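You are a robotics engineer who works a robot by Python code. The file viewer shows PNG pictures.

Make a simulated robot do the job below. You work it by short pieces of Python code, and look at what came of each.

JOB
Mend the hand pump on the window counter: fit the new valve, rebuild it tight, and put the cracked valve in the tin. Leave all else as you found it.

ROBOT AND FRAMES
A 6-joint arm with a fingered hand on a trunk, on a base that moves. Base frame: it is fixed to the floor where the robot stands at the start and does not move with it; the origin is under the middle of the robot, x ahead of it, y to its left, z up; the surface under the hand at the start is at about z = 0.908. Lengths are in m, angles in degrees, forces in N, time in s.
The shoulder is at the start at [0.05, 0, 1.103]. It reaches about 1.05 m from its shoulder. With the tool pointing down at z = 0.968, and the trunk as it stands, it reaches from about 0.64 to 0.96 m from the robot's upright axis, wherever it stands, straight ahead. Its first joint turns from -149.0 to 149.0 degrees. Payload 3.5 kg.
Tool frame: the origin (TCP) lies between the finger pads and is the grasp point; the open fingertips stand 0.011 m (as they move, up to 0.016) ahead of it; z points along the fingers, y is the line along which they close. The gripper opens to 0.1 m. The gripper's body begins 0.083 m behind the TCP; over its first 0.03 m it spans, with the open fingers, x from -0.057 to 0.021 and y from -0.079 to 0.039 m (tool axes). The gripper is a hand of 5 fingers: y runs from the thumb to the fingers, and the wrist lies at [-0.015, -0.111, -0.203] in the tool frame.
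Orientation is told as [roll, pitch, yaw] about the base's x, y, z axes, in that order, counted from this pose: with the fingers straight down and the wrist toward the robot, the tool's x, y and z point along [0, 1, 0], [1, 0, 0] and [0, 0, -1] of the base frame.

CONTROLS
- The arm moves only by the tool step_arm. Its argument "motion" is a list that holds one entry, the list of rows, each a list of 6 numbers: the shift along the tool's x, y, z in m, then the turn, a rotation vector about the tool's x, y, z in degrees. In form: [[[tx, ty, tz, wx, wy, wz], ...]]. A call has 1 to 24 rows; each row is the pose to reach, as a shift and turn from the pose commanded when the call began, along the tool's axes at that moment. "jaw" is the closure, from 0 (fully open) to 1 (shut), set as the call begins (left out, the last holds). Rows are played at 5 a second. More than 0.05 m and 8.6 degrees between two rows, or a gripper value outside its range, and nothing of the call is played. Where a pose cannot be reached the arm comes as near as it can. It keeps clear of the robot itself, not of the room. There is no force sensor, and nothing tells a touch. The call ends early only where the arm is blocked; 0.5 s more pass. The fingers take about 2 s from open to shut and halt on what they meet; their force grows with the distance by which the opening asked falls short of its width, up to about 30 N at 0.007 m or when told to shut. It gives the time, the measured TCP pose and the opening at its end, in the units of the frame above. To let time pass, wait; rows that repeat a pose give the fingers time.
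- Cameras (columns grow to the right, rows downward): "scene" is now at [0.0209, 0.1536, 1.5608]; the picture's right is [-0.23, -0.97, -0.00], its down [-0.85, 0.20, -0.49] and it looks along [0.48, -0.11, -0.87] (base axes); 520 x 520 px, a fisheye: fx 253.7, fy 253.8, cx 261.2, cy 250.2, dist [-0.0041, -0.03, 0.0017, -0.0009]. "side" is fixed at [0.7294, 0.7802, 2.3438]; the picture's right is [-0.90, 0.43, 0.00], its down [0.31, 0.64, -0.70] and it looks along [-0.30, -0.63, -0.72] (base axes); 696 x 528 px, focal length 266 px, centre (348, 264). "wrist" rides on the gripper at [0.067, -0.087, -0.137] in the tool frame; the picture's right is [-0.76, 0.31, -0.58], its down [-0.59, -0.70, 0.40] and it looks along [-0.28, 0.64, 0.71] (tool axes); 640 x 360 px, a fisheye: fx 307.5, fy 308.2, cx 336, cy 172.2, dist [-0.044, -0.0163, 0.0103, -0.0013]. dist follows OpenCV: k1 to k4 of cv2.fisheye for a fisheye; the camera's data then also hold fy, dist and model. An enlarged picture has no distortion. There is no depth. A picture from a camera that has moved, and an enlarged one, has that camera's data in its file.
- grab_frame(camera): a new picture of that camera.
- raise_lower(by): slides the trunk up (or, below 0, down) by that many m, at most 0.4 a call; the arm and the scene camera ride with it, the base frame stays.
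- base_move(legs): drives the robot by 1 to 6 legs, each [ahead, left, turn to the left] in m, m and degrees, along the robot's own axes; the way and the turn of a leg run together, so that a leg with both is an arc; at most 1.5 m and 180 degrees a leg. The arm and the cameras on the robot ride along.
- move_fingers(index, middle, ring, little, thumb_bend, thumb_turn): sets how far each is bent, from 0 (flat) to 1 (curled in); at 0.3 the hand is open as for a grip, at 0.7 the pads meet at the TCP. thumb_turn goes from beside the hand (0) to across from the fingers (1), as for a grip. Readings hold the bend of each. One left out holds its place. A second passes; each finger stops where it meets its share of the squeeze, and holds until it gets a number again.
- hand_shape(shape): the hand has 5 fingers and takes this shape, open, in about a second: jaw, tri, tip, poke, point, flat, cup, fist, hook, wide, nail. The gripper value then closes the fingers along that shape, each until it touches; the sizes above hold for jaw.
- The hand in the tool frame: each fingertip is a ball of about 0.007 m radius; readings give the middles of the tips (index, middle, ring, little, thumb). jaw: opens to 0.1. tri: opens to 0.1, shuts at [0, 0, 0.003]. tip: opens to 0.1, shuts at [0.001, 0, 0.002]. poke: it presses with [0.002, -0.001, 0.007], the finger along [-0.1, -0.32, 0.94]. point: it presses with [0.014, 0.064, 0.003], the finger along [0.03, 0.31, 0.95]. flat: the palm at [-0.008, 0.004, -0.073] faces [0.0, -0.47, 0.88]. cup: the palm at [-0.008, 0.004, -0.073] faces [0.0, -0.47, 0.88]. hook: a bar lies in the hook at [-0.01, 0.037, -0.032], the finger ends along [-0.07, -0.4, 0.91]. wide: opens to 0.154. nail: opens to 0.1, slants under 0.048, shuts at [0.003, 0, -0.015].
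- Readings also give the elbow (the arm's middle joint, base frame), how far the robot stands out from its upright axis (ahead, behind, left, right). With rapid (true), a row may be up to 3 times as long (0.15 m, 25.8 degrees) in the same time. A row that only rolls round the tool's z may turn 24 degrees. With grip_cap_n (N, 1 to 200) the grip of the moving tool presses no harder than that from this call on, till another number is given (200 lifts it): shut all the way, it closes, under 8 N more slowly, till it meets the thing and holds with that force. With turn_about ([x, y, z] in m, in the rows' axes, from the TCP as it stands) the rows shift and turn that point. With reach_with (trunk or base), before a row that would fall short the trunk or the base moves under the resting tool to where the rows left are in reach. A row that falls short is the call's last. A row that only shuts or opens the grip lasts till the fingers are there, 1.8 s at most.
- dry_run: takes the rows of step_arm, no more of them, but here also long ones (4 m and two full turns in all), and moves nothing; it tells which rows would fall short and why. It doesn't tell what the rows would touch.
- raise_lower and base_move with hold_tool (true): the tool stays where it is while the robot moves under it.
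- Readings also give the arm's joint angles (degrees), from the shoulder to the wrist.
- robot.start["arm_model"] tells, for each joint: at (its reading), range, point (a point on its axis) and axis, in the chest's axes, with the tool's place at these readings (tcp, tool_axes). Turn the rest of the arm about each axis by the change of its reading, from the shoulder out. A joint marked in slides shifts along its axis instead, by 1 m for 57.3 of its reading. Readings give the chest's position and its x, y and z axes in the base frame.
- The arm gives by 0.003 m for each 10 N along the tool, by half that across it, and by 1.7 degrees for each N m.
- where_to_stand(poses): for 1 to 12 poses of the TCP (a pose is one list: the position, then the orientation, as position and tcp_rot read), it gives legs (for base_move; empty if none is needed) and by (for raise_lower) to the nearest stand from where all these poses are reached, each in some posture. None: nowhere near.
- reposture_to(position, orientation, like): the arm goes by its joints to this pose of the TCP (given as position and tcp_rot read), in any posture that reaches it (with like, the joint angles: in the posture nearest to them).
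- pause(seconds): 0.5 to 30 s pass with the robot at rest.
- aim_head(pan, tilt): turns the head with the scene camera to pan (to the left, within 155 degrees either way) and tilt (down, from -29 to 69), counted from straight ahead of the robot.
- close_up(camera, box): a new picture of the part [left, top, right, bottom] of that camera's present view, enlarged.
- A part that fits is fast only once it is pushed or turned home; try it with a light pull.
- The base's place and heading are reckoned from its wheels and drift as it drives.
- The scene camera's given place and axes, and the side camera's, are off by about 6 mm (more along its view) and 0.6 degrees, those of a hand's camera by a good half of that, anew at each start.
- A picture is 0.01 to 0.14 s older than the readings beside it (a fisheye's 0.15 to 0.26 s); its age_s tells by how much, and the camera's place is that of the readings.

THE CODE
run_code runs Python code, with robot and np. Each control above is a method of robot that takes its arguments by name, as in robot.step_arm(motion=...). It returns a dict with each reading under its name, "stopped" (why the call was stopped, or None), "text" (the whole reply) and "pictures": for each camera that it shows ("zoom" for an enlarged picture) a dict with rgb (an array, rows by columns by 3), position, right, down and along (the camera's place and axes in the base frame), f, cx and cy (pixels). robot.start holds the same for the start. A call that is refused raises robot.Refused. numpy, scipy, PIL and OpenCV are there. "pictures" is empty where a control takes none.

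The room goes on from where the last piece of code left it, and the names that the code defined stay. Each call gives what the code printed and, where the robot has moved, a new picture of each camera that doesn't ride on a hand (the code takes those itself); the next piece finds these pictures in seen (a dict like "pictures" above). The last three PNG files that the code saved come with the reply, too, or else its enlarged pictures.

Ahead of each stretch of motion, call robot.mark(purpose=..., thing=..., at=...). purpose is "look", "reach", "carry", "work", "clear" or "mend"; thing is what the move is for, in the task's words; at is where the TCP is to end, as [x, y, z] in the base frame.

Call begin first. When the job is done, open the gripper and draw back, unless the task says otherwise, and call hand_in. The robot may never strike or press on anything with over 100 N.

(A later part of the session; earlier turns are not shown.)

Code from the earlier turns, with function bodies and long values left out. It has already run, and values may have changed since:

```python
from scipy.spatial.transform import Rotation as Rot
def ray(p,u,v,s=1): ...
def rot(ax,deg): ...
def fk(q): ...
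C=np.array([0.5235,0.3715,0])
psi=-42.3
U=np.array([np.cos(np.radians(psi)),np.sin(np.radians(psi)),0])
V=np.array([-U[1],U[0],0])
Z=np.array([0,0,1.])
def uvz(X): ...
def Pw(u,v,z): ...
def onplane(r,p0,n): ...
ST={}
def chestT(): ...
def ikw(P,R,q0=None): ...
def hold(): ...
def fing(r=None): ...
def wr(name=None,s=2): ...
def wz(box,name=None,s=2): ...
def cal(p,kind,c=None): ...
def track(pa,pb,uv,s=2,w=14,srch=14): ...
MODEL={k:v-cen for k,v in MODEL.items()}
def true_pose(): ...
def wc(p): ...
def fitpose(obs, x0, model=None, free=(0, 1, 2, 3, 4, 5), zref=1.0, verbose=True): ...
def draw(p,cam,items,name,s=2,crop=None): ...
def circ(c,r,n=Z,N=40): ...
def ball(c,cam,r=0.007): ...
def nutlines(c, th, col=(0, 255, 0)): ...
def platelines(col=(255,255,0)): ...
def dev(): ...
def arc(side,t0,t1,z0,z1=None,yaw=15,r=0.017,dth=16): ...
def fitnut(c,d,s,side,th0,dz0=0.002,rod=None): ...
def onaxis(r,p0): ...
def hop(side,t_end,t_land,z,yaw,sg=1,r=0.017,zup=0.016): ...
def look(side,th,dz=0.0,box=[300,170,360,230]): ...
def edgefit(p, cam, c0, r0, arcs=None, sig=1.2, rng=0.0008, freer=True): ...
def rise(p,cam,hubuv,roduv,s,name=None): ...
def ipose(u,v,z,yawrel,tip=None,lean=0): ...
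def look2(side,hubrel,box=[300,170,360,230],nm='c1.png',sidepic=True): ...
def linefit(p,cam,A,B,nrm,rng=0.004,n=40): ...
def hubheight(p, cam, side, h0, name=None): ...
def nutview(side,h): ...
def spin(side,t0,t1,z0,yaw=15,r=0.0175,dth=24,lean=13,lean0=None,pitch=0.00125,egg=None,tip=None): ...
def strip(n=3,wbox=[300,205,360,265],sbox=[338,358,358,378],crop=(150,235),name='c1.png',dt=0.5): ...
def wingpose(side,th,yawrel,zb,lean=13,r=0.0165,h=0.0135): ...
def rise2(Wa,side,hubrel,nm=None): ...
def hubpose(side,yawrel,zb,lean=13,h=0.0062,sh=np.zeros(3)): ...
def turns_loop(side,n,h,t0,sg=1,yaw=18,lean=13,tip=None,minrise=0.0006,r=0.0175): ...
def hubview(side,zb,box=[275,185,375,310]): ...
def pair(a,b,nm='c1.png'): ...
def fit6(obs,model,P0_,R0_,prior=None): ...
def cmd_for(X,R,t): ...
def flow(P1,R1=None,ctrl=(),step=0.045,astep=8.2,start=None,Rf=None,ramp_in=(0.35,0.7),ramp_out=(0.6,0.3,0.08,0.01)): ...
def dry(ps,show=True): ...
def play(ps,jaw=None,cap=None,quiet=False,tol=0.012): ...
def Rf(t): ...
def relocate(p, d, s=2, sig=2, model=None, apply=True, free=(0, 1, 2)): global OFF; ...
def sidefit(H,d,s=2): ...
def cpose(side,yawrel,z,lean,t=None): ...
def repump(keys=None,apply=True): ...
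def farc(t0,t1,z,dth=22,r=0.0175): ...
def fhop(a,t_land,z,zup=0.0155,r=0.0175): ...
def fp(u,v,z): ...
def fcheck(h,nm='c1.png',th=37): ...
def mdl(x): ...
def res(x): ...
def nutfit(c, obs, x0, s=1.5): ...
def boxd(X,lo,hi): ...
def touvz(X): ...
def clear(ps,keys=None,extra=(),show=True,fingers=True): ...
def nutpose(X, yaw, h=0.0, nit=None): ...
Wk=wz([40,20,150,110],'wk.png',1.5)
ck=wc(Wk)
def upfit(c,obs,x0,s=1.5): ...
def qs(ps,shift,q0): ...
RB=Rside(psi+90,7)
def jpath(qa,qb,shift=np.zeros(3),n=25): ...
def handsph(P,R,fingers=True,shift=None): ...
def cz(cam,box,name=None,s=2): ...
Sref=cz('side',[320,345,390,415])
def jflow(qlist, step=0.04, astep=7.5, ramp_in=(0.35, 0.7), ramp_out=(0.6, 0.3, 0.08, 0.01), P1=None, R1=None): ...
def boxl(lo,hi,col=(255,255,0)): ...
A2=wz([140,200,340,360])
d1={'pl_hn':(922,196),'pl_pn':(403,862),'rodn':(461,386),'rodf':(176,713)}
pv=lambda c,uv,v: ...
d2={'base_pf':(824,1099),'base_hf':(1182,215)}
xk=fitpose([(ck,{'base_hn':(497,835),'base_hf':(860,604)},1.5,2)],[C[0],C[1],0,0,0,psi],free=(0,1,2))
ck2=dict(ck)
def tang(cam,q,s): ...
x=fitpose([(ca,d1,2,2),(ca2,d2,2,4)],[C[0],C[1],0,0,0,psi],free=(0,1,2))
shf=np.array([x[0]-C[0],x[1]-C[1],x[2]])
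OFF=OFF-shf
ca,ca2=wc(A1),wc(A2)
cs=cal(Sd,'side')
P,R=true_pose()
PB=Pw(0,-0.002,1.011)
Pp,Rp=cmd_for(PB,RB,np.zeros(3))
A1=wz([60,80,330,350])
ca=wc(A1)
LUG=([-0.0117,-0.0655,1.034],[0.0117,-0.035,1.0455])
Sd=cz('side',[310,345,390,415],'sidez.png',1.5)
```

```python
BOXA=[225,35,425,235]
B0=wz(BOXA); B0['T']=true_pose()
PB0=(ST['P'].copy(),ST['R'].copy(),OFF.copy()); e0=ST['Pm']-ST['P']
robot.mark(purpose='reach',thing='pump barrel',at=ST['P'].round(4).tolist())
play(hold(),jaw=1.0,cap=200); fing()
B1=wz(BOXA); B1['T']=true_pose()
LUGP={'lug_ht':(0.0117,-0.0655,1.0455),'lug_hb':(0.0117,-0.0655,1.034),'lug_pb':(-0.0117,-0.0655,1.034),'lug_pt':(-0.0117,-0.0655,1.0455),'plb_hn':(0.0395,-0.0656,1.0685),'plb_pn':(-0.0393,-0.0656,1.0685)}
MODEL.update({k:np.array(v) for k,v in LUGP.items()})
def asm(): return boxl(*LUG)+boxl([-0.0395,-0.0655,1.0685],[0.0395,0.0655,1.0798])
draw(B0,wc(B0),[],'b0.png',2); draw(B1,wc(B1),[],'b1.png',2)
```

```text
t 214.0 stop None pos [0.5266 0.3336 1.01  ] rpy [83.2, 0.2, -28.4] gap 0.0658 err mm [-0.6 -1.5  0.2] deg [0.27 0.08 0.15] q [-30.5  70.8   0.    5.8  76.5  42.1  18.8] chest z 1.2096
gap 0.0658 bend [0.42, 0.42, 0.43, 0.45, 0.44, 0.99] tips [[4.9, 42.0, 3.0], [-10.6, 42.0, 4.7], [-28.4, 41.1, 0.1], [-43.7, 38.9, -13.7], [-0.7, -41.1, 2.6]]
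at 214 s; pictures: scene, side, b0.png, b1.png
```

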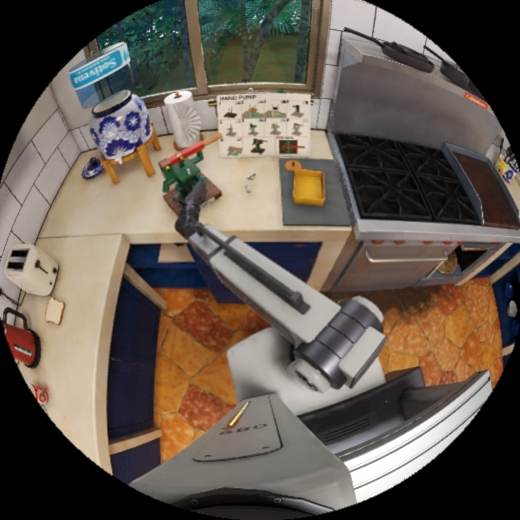

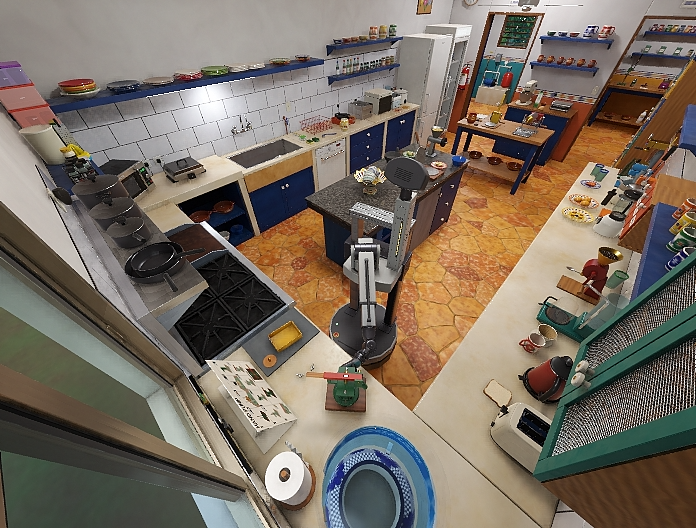

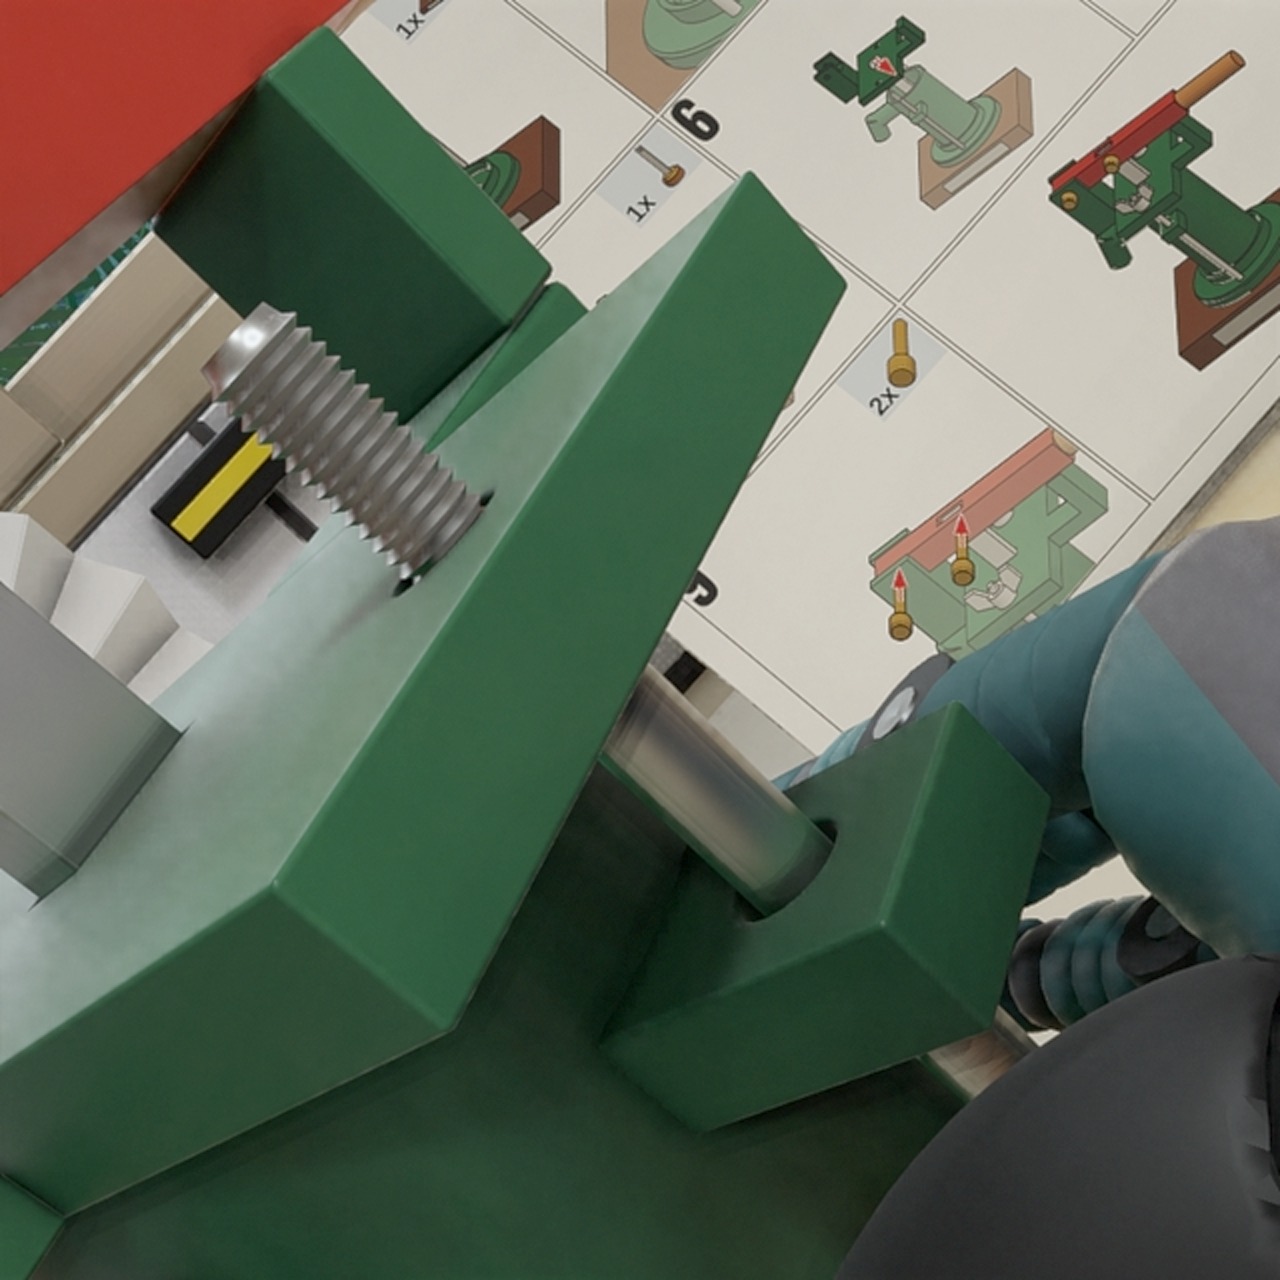

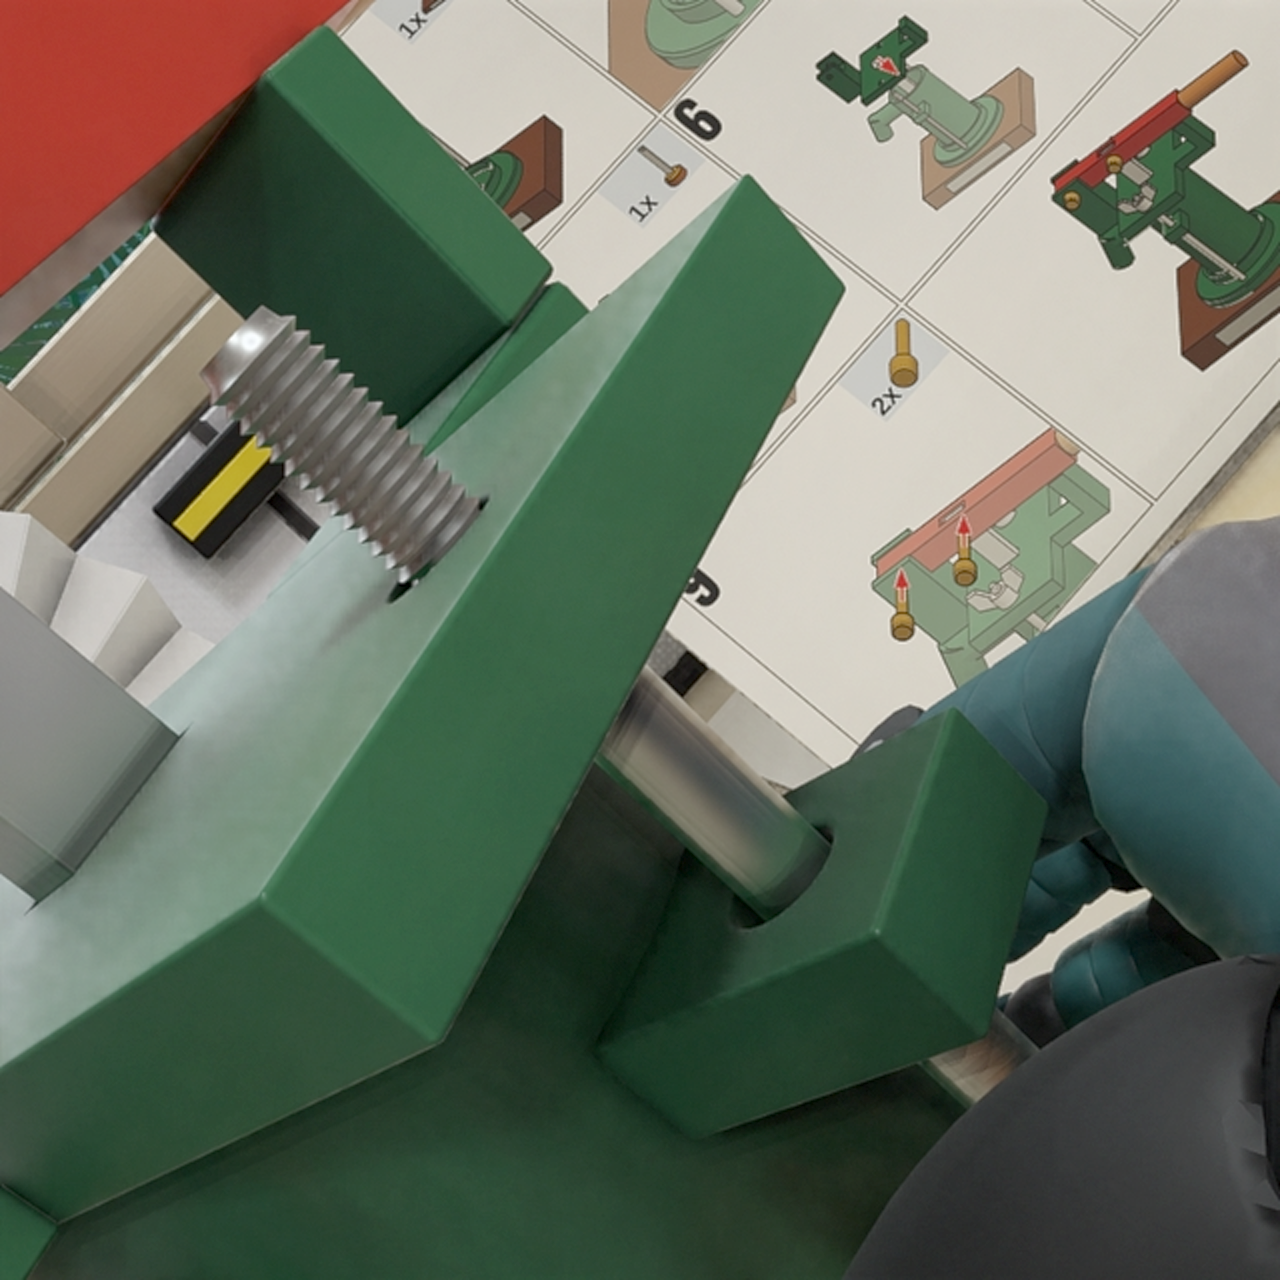

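```python
PG,RG=ST['P'].copy(),ST['R'].copy()
robot.mark(purpose='carry',thing='pump barrel with head and lever',at=(PG+0.165*Z).round(4).tolist())
play([(PG+d*Z,RG) for d in (0.002,0.005,0.009,0.012,0.0138,0.014)]); fing()
B2=wz(BOXA); B2['T']=true_pose(); draw(B2,wc(B2),[],'b1.png',2)
Sd=cz('side',[320,345,390,415],'sidez.png',1.5); repump(['base_hf','base_pf'],False)
Sc=cz('scene',[150,135,240,230],'scz.png',2)
```

```text
t 215.5 stop None pos [0.5278 0.3332 1.0169] rpy [83.0, 0.7, -28.8] gap 0.0625 err mm [ 0.6 -1.9 -6.9] deg [ 0.34  0.61 -0.25] q [-30.7  71.8   0.    5.6  78.5  42.1  17. ] chest z 1.2092
gap 0.0625 bend [0.42, 0.42, 0.43, 0.47, 0.45, 1.0] tips [[3.1, 42.0, 2.7], [-11.5, 41.9, 4.3], [-28.9, 41.3, 0.3], [-42.3, 37.7, -14.2], [-7.4, -40.3, 3.6]]
{'base_hf': [6.2, -1.1], 'base_pf': [6.4, -7.7]}
pump [  0.5298   0.3378 -28.5062] moved mm [0.1 0.1] deg 0.04
at 216 s; pictures: scene, side, b1.png, sidez.png, scz.png
```

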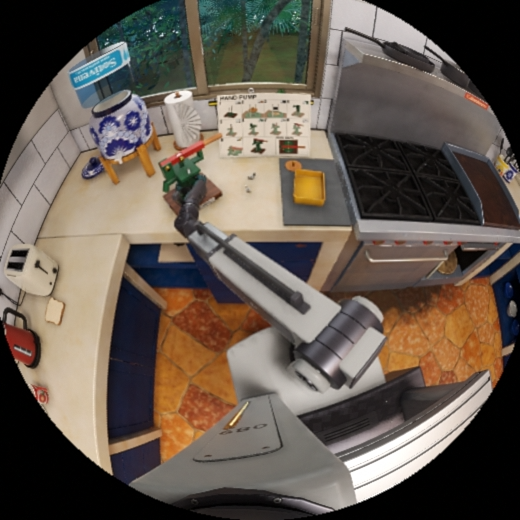

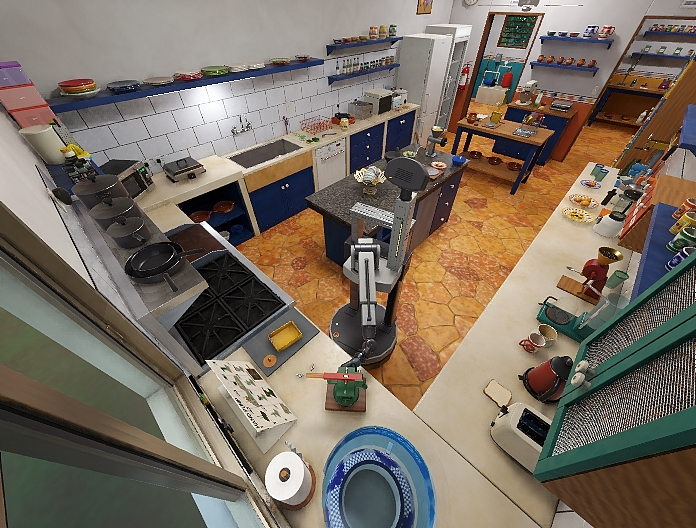

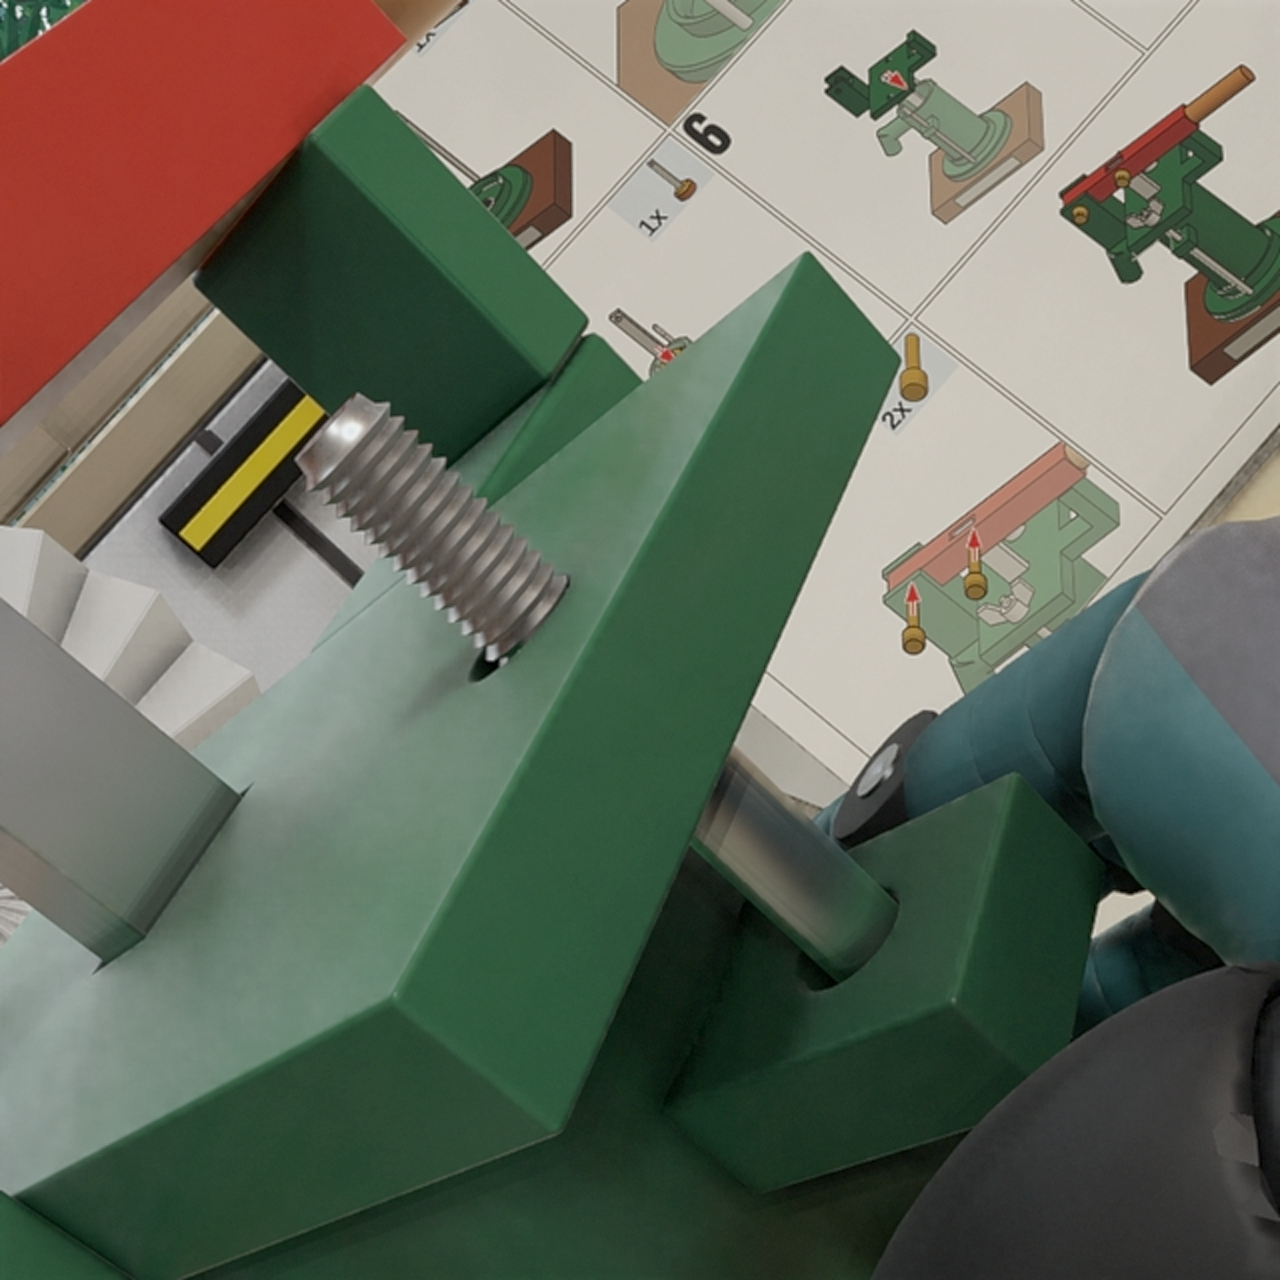

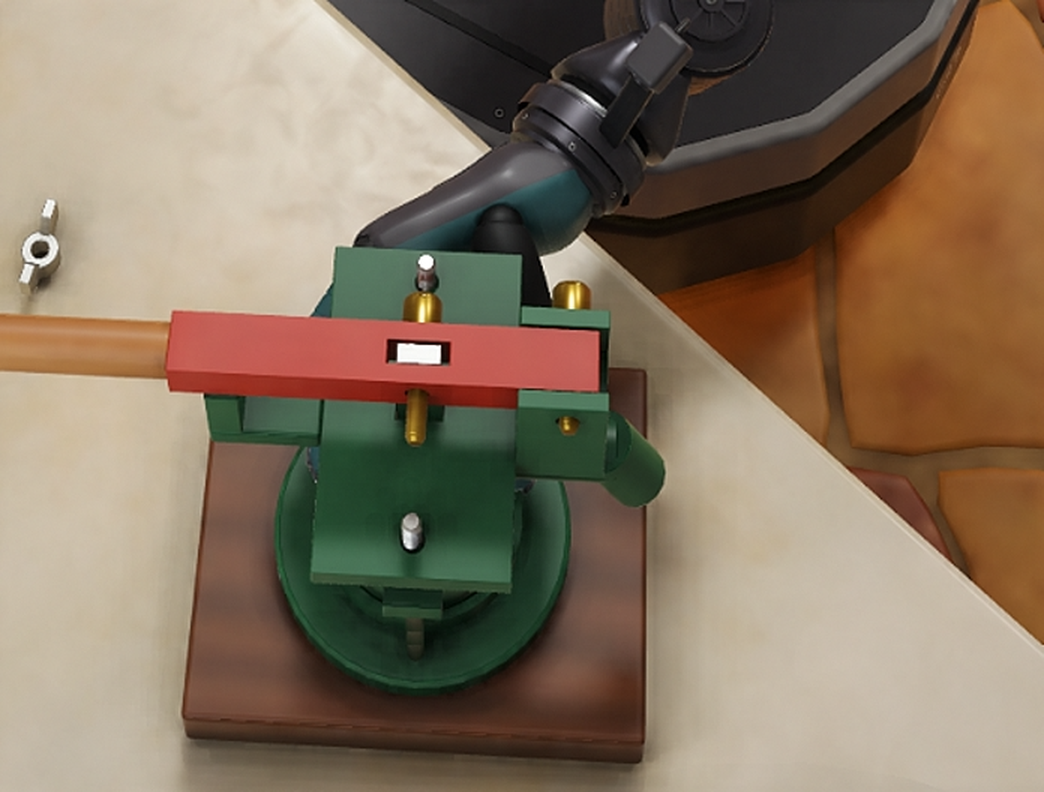

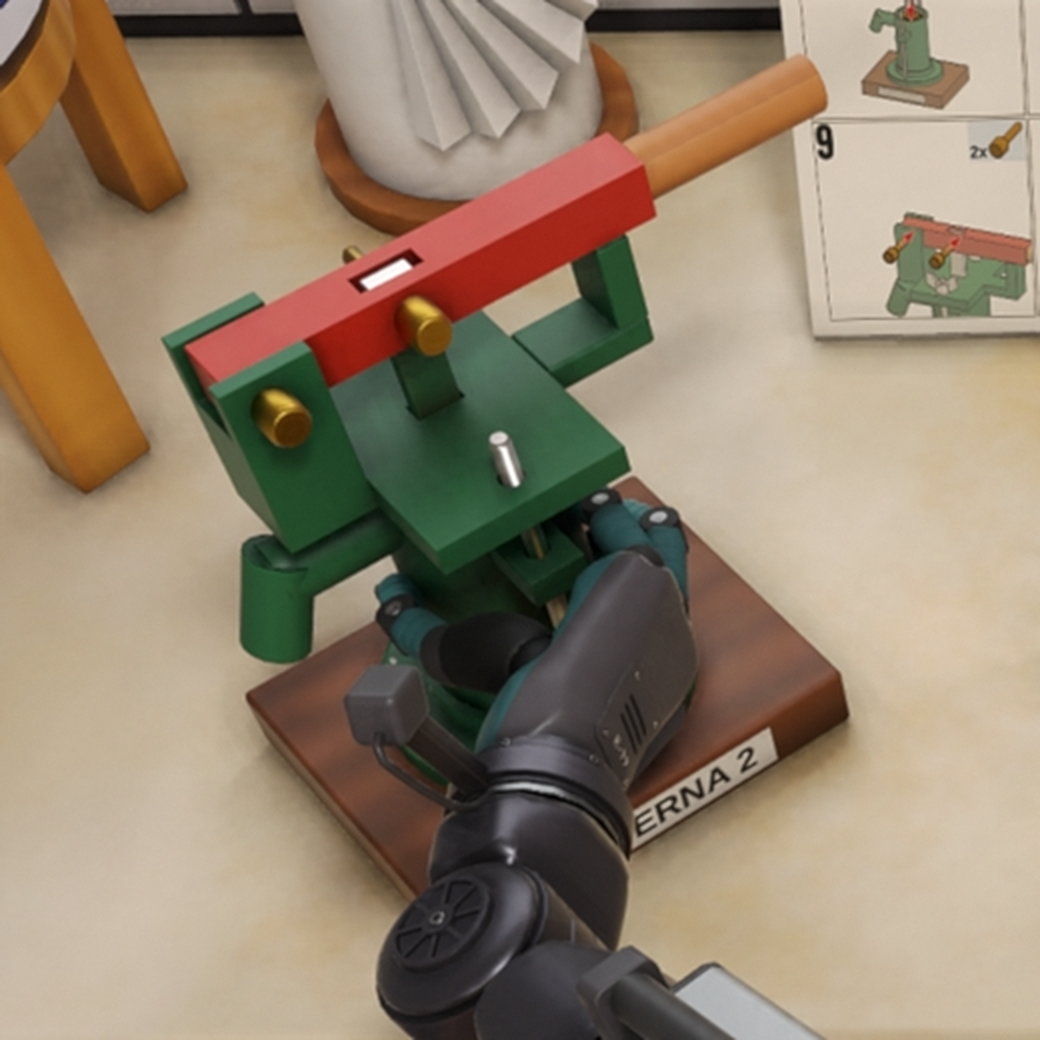

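```python
K0={'pl_hn':(749,170),'plb_hn':(848,285),'pl_pn':(274,880),'plb_pn':(449,1031),'lug_ht':(958,700),'lug_hb':(1050,797),'lug_pt':(884,923),'lug_pb':(989,1029),'rodn':(232,336)}
K1={'pl_hn':(747,174),'plb_hn':(846,288),'pl_pn':(264,894),'plb_pn':(440,1044),'lug_ht':(953,707),'lug_hb':(1047,804),'lug_pt':(876,933),'lug_pb':(982,1038),'rodn':(230,339)}
K2={'pl_hn':(807,251),'plb_hn':(901,361),'pl_pn':(396,992),'plb_pn':(558,1133),'lug_ht':(1018,772),'lug_pt':(954,999),'rodn':(326,425)}
for B,K in ((B0,K0),(B1,K1),(B2,K2)):
    cc_=wc(B); d={k:v for k,v in K.items() if k!='rodn'}
    x=fitpose([(cc_,d,2,2)],[C[0],C[1],0,0,0,psi],zref=1.05)
    x=fitpose([(cc_,d,2,2)],[C[0],C[1],0,0,0,psi],zref=1.05,free=(0,1,2))
    print('  rod top',(uvz(onplane(ray(cc_,*K['rodn'],2),Pw(0,-0.0516,0)+np.array([x[0]-C[0],x[1]-C[1],0]),V))*1000-[0,0,x[2]*1000]).round(1))
print(track(Sref,cz('side',[320,345,390,415]),(223,164),srch=25), track(Sref,cz('side',[320,345,390,415]),(208,380),srch=25))
```

```text
pose [  0.5282   0.338    0.0002  -0.6045   0.1297 -28.0825] rms 0.94 max 1.9
pose [  0.5289   0.3379   0.0007   0.       0.     -28.5496] rms 1.71 max 4.1
  rod top [  -0.4  -51.9 1098.4]
pose [  0.5282   0.3384   0.0003  -0.4651  -0.0032 -28.4476] rms 0.78 max 1.5
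pose [  0.5282   0.3384   0.0008   0.       0.     -28.5496] rms 1.26 max 2.6
  rod top [  -0.6  -51.8 1098.3]
pose [  0.527    0.3385   0.0065  -0.8201  -0.1106 -27.5756] rms 0.75 max 1.6
pose [  0.5285   0.3382   0.0067   0.       0.     -28.5496] rms 3.16 max 7.6
  rod top [  -0.2  -51.8 1098.5]
[-25.9351  12.5782] [ 18.0736 -48.3794]
at 216 s; pictures: 429_zoom.png, 430_zoom.png
```

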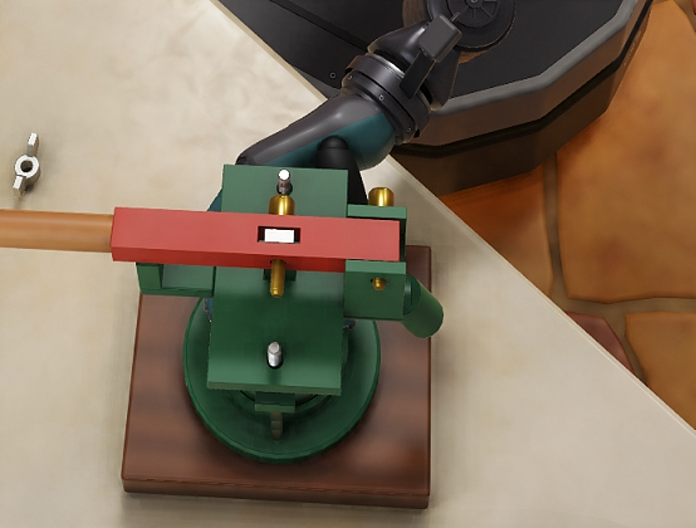

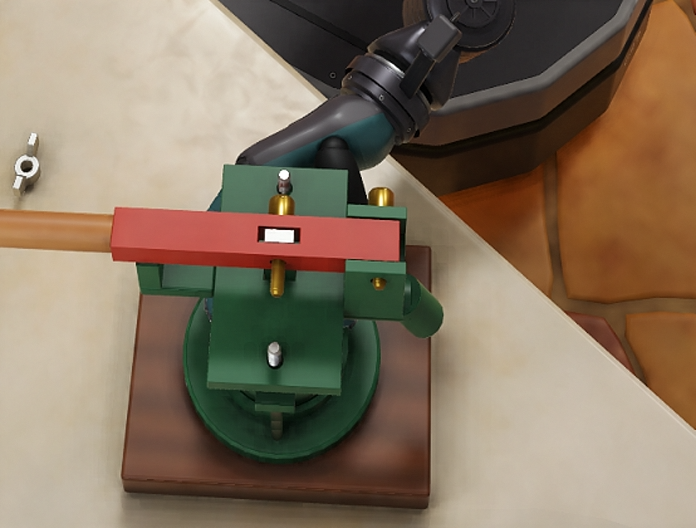

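```python
print('joint err',(ST['q']-ikw(ST['P'],ST['R'])).round(2))
def asmfit(B,K,free=(0,1,2,3,4,5)):
    return fitpose([(wc(B),{k:v for k,v in K.items() if k!='rodn'},2,2)],[C[0],C[1],ST['P'][2]-PG[2],0,0,psi],zref=1.05,free=free)
play([(PG+d*Z,RG) for d in (0.016,0.018,0.020,0.0215,0.022,0.022)],tol=0.02); fing()
print('joint err',(ST['q']-ikw(ST['P'],ST['R'])).round(2))
B3=wz(BOXA); B3['T']=true_pose(); draw(B3,wc(B3),[],'b1.png',2)
Sd=cz('side',[320,345,390,415],'sidez.png',1.5); repump(['base_hf','base_pf'],False)
Sc=cz('scene',[150,135,240,230],'scz.png',2)
```

```text
joint err [ 0.1  -0.48  0.    0.09  0.1  -0.03  0.79]
t 216.8 stop None pos [0.5272 0.3313 1.0246] rpy [82.9, 0.6, -28.9] gap 0.0625 err mm [ 0.  -3.8 -7.2] deg [ 0.2   0.57 -0.35] q [-30.7  72.5   0.    5.4  79.4  42.1  15.8] chest z 1.2092
gap 0.0625 bend [0.42, 0.42, 0.43, 0.47, 0.46, 1.0] tips [[3.1, 42.0, 2.7], [-11.5, 41.9, 4.3], [-28.9, 41.3, 0.3], [-42.3, 37.7, -14.2], [-11.9, -39.5, 3.3]]
joint err [ 0.1  -0.55  0.    0.03  0.18  0.12  0.7 ]
{'base_hf': [6.1, -1.0], 'base_pf': [6.4, -7.7]}
pump [  0.5298   0.3379 -28.4982] moved mm [0.1 0.1] deg 0.05
at 217 s; pictures: scene, side, b1.png, sidez.png, scz.png
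```

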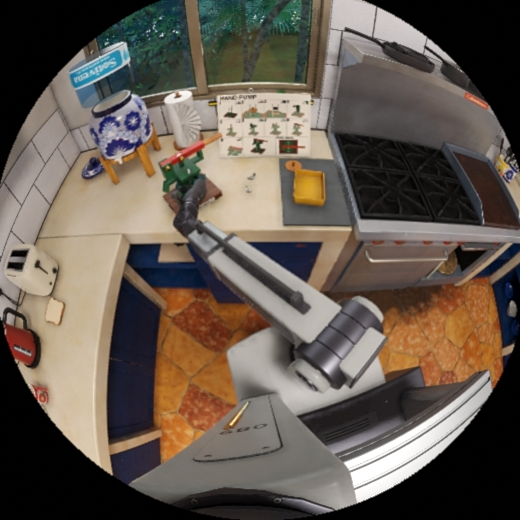

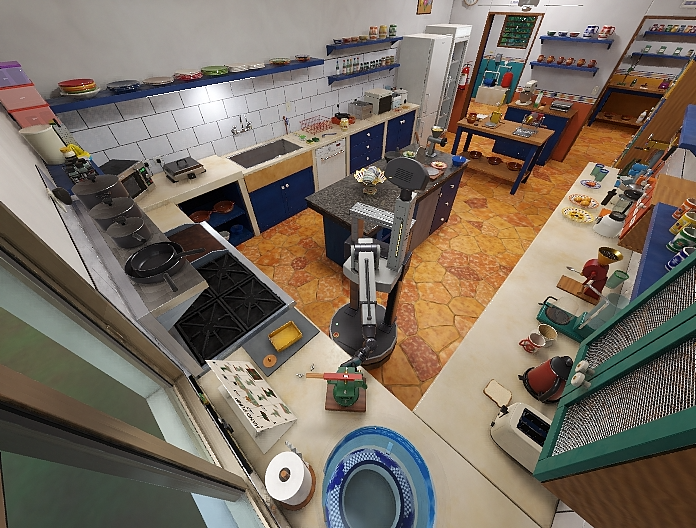

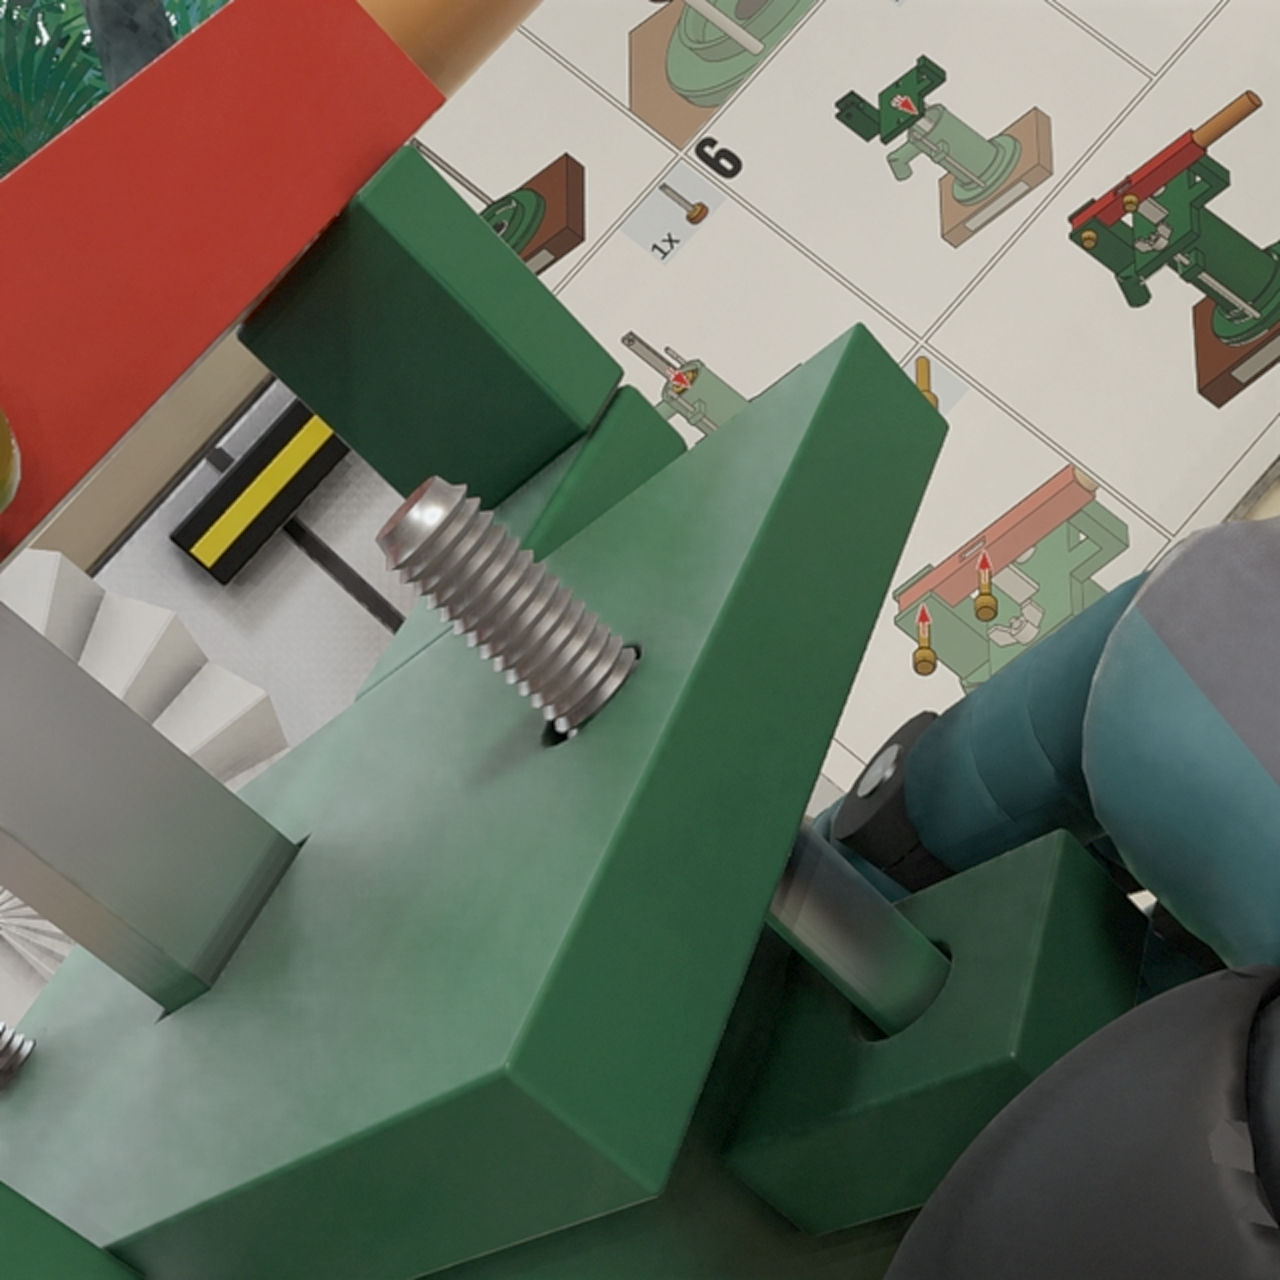

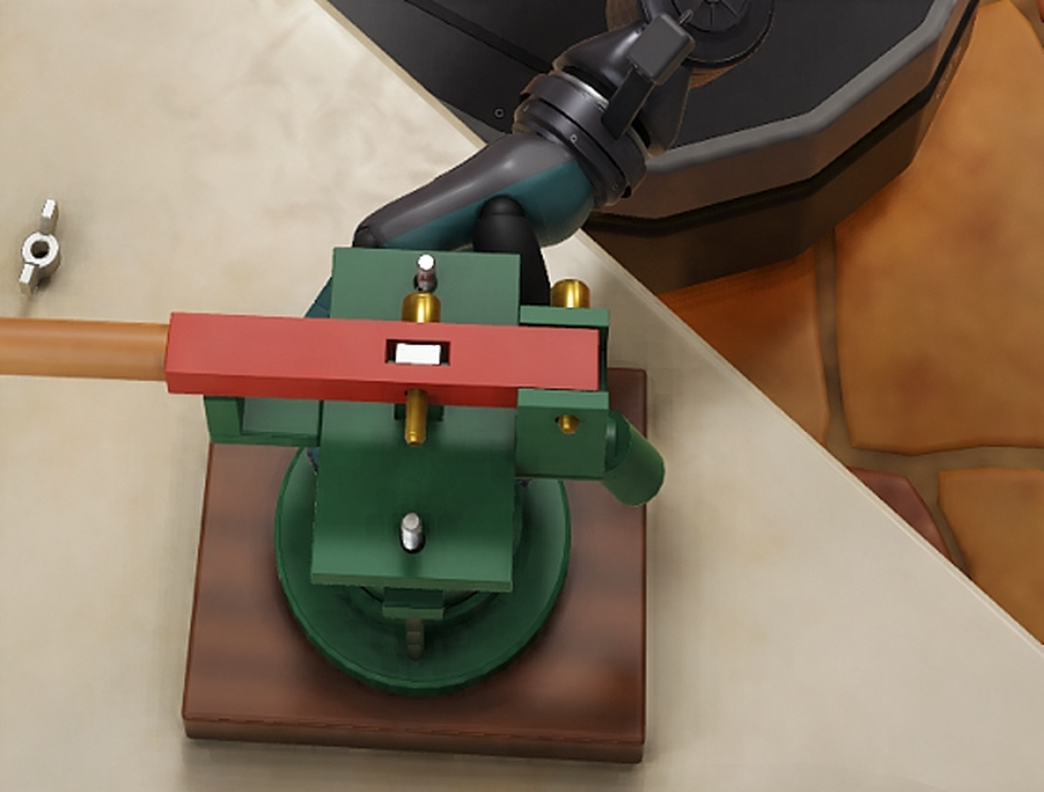

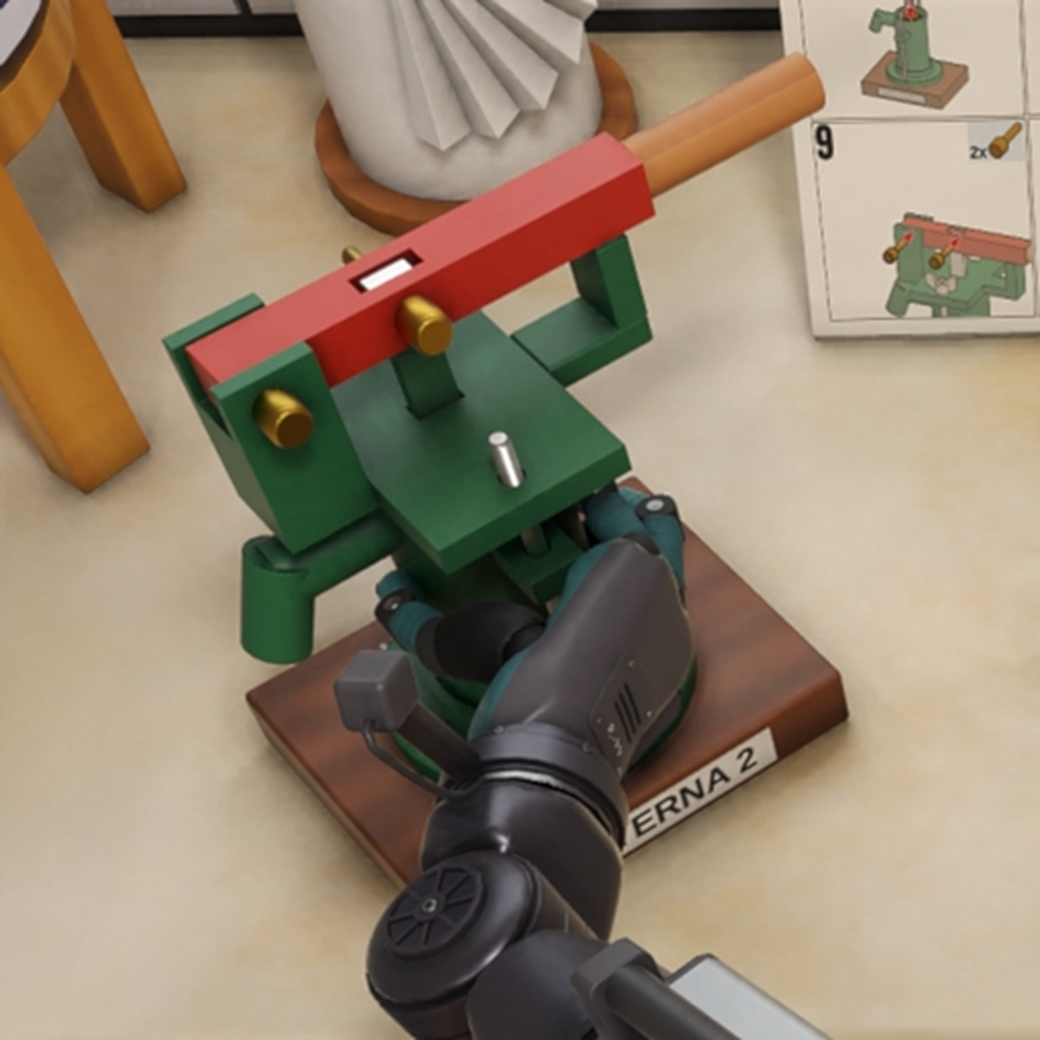

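```python
qb0=np.array([-30.5,70.8,0,5.8,76.5,42.1,18.8]); qb00=np.array([-30.6,70.8,0,5.8,76.8,42.3,18.6])
print('baseline open',(qb00-ikw(PG,RG)).round(2)); print('baseline shut',(qb0-ikw(PG,RG)).round(2)); print('now',(ST['q']-ikw(ST['P'],ST['R'])).round(2))
c_,A_=chestT(); J=[]
for i in range(7):
    dq=np.zeros(7); dq[i]=0.01; J.append((A_@(fk(ST['q']+dq)[0]-fk(ST['q'])[0]))/np.radians(0.01))
print(np.array(J).round(3))
K3={'pl_hn':(860,322),'plb_hn':(948,427),'pl_pn':(506,1064),'plb_pn':(659,1197),'lug_ht':(1060,828),'lug_pt':(1013,1056),'rodn':(405,504)}
for B,K in ((B0,K0),(B1,K1),(B2,K2),(B3,K3)):
    cc_=wc(B); d={k:v for k,v in K.items() if k!='rodn'}
    x=fitpose([(cc_,d,2,2)],[C[0],C[1],0,0,0,psi],zref=1.05,verbose=False)
    Rx=Rot.from_rotvec(np.radians([x[3],x[4],0])).as_matrix()@rot([0,0,1],x[5]); o_=np.array([x[0],x[1],1.05+x[2]])
    X=onplane(ray(cc_,*K['rodn'],2),o_+Rx@[0,-0.0516,0],Rx[:,1]); print(x.round(4),'rod top in head frame',(Rx.T@(X-o_)*1000+[0,0,1050]).round(1))
print(robot.start['text'][:1500])
```

```text
baseline open [ 0.2  -0.17  0.    0.04 -0.18 -0.11  0.48]
baseline shut [ 0.3  -0.17  0.    0.04 -0.48 -0.31  0.68]
now [ 0.1  -0.55  0.    0.03  0.18  0.12  0.7 ]
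[[ 0.622 -0.423  0.001]
 [ 0.076  0.169  0.742]
 [ 0.     0.     0.   ]
 [ 0.396  0.867 -0.302]
 [ 0.027 -0.054 -0.12 ]
 [ 0.12  -0.183  0.073]
 [ 0.009 -0.01   0.034]]
[  0.5282   0.338    0.0002  -0.6045   0.1297 -28.0825] rod top in head frame [   1.   -51.6 1098.4]
[  0.5282   0.3384   0.0003  -0.4651  -0.0032 -28.4476] rod top in head frame [   1.4  -51.6 1098.3]
[  0.527    0.3385   0.0065  -0.8201  -0.1106 -27.5756] rod top in head frame [   2.2  -51.6 1098.1]
[  0.5279   0.3393   0.0082  -0.1995  -0.4742 -26.9594] rod top in head frame [   1.5  -51.6 1098. ]
clock: 0.0
position: [0.6694, -0.3711, 1.0615]
tcp_rot: [0.0, -0.1, 0.0]
finger_gap: 0.1
shape: jaw
bend: [0.3, 0.3, 0.3, 0.3, 0.3, 0.98]
fingertips: [[0.0057, 0.0556, 0.0002], [-0.0112, 0.0576, 0.0035], [-0.028, 0.0579, 0.0002], [-0.0423, 0.0531, -0.0214], [0.0002, -0.0584, 0.003]]
joint angles: [37.2, 104.1, 0.0, 10.2, 22.2, -74.3, -37.5]
elbow: [0.4815, -0.3259, 1.2363]
trunk travel left (down, up): [-0.598, 0.112]
robot x, y, heading: [-0.0033, -0.0014, 0.1]
stands out: [0.74, 0.31, 0.31, 0.438]
chest position: [-0.0008, -0.0014, 1.103]
chest axes: [[1.0, 0.0, 0.0007], [0.0, 1.0, 0.0002], [-0.0007, -0.0002, 1.0]]
head pan, tilt: [-13.5, 60.6]
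at 217 s; pictures: none, as the robot has not moved
```

```python
robot.mark(purpose='clear',thing='pump barrel',at=(PB-0.1*V).round(4).tolist())
play([(PG+d*Z,RG) for d in (0.018,0.015,0.014,0.0135)],tol=0.02); fing()
play(hold(),jaw=0.0); fing()
B4=wz(BOXA); B4['T']=true_pose(); draw(B4,wc(B4),[],'b1.png',2)
```

```text
t 217.8 stop None pos [0.5265 0.3315 1.0224] rpy [83.0, 0.1, -28.8] gap 0.0623 err mm [-0.7 -3.6 -0.9] deg [ 0.05  0.09 -0.25] q [-30.7  72.    0.    5.6  78.2  42.2  16.7] chest z 1.2092
gap 0.0623 bend [0.42, 0.42, 0.43, 0.47, 0.46, 1.0] tips [[4.4, 42.9, 2.2], [-10.8, 42.5, 4.1], [-27.7, 41.0, 0.0], [-42.3, 37.7, -14.2], [-9.2, -40.3, 2.9]]
t 219.4 stop None pos [0.527  0.3339 1.0224] rpy [83.2, 0.0, -28.8] gap 0.0994 err mm [-0.2 -1.2 -0.9] deg [ 0.18 -0.1  -0.25] q [-30.7  72.1   0.    5.7  78.1  42.3  16.7] chest z 1.2091
gap 0.0994 bend [0.32, 0.3, 0.3, 0.31, 0.28, 0.98] tips [[6.1, 55.1, -0.6], [-11.0, 56.7, 4.2], [-27.9, 57.7, 0.3], [-44.1, 52.7, -20.5], [-0.8, -58.4, 3.0]]
at 219 s; pictures: scene, side, b1.png
```

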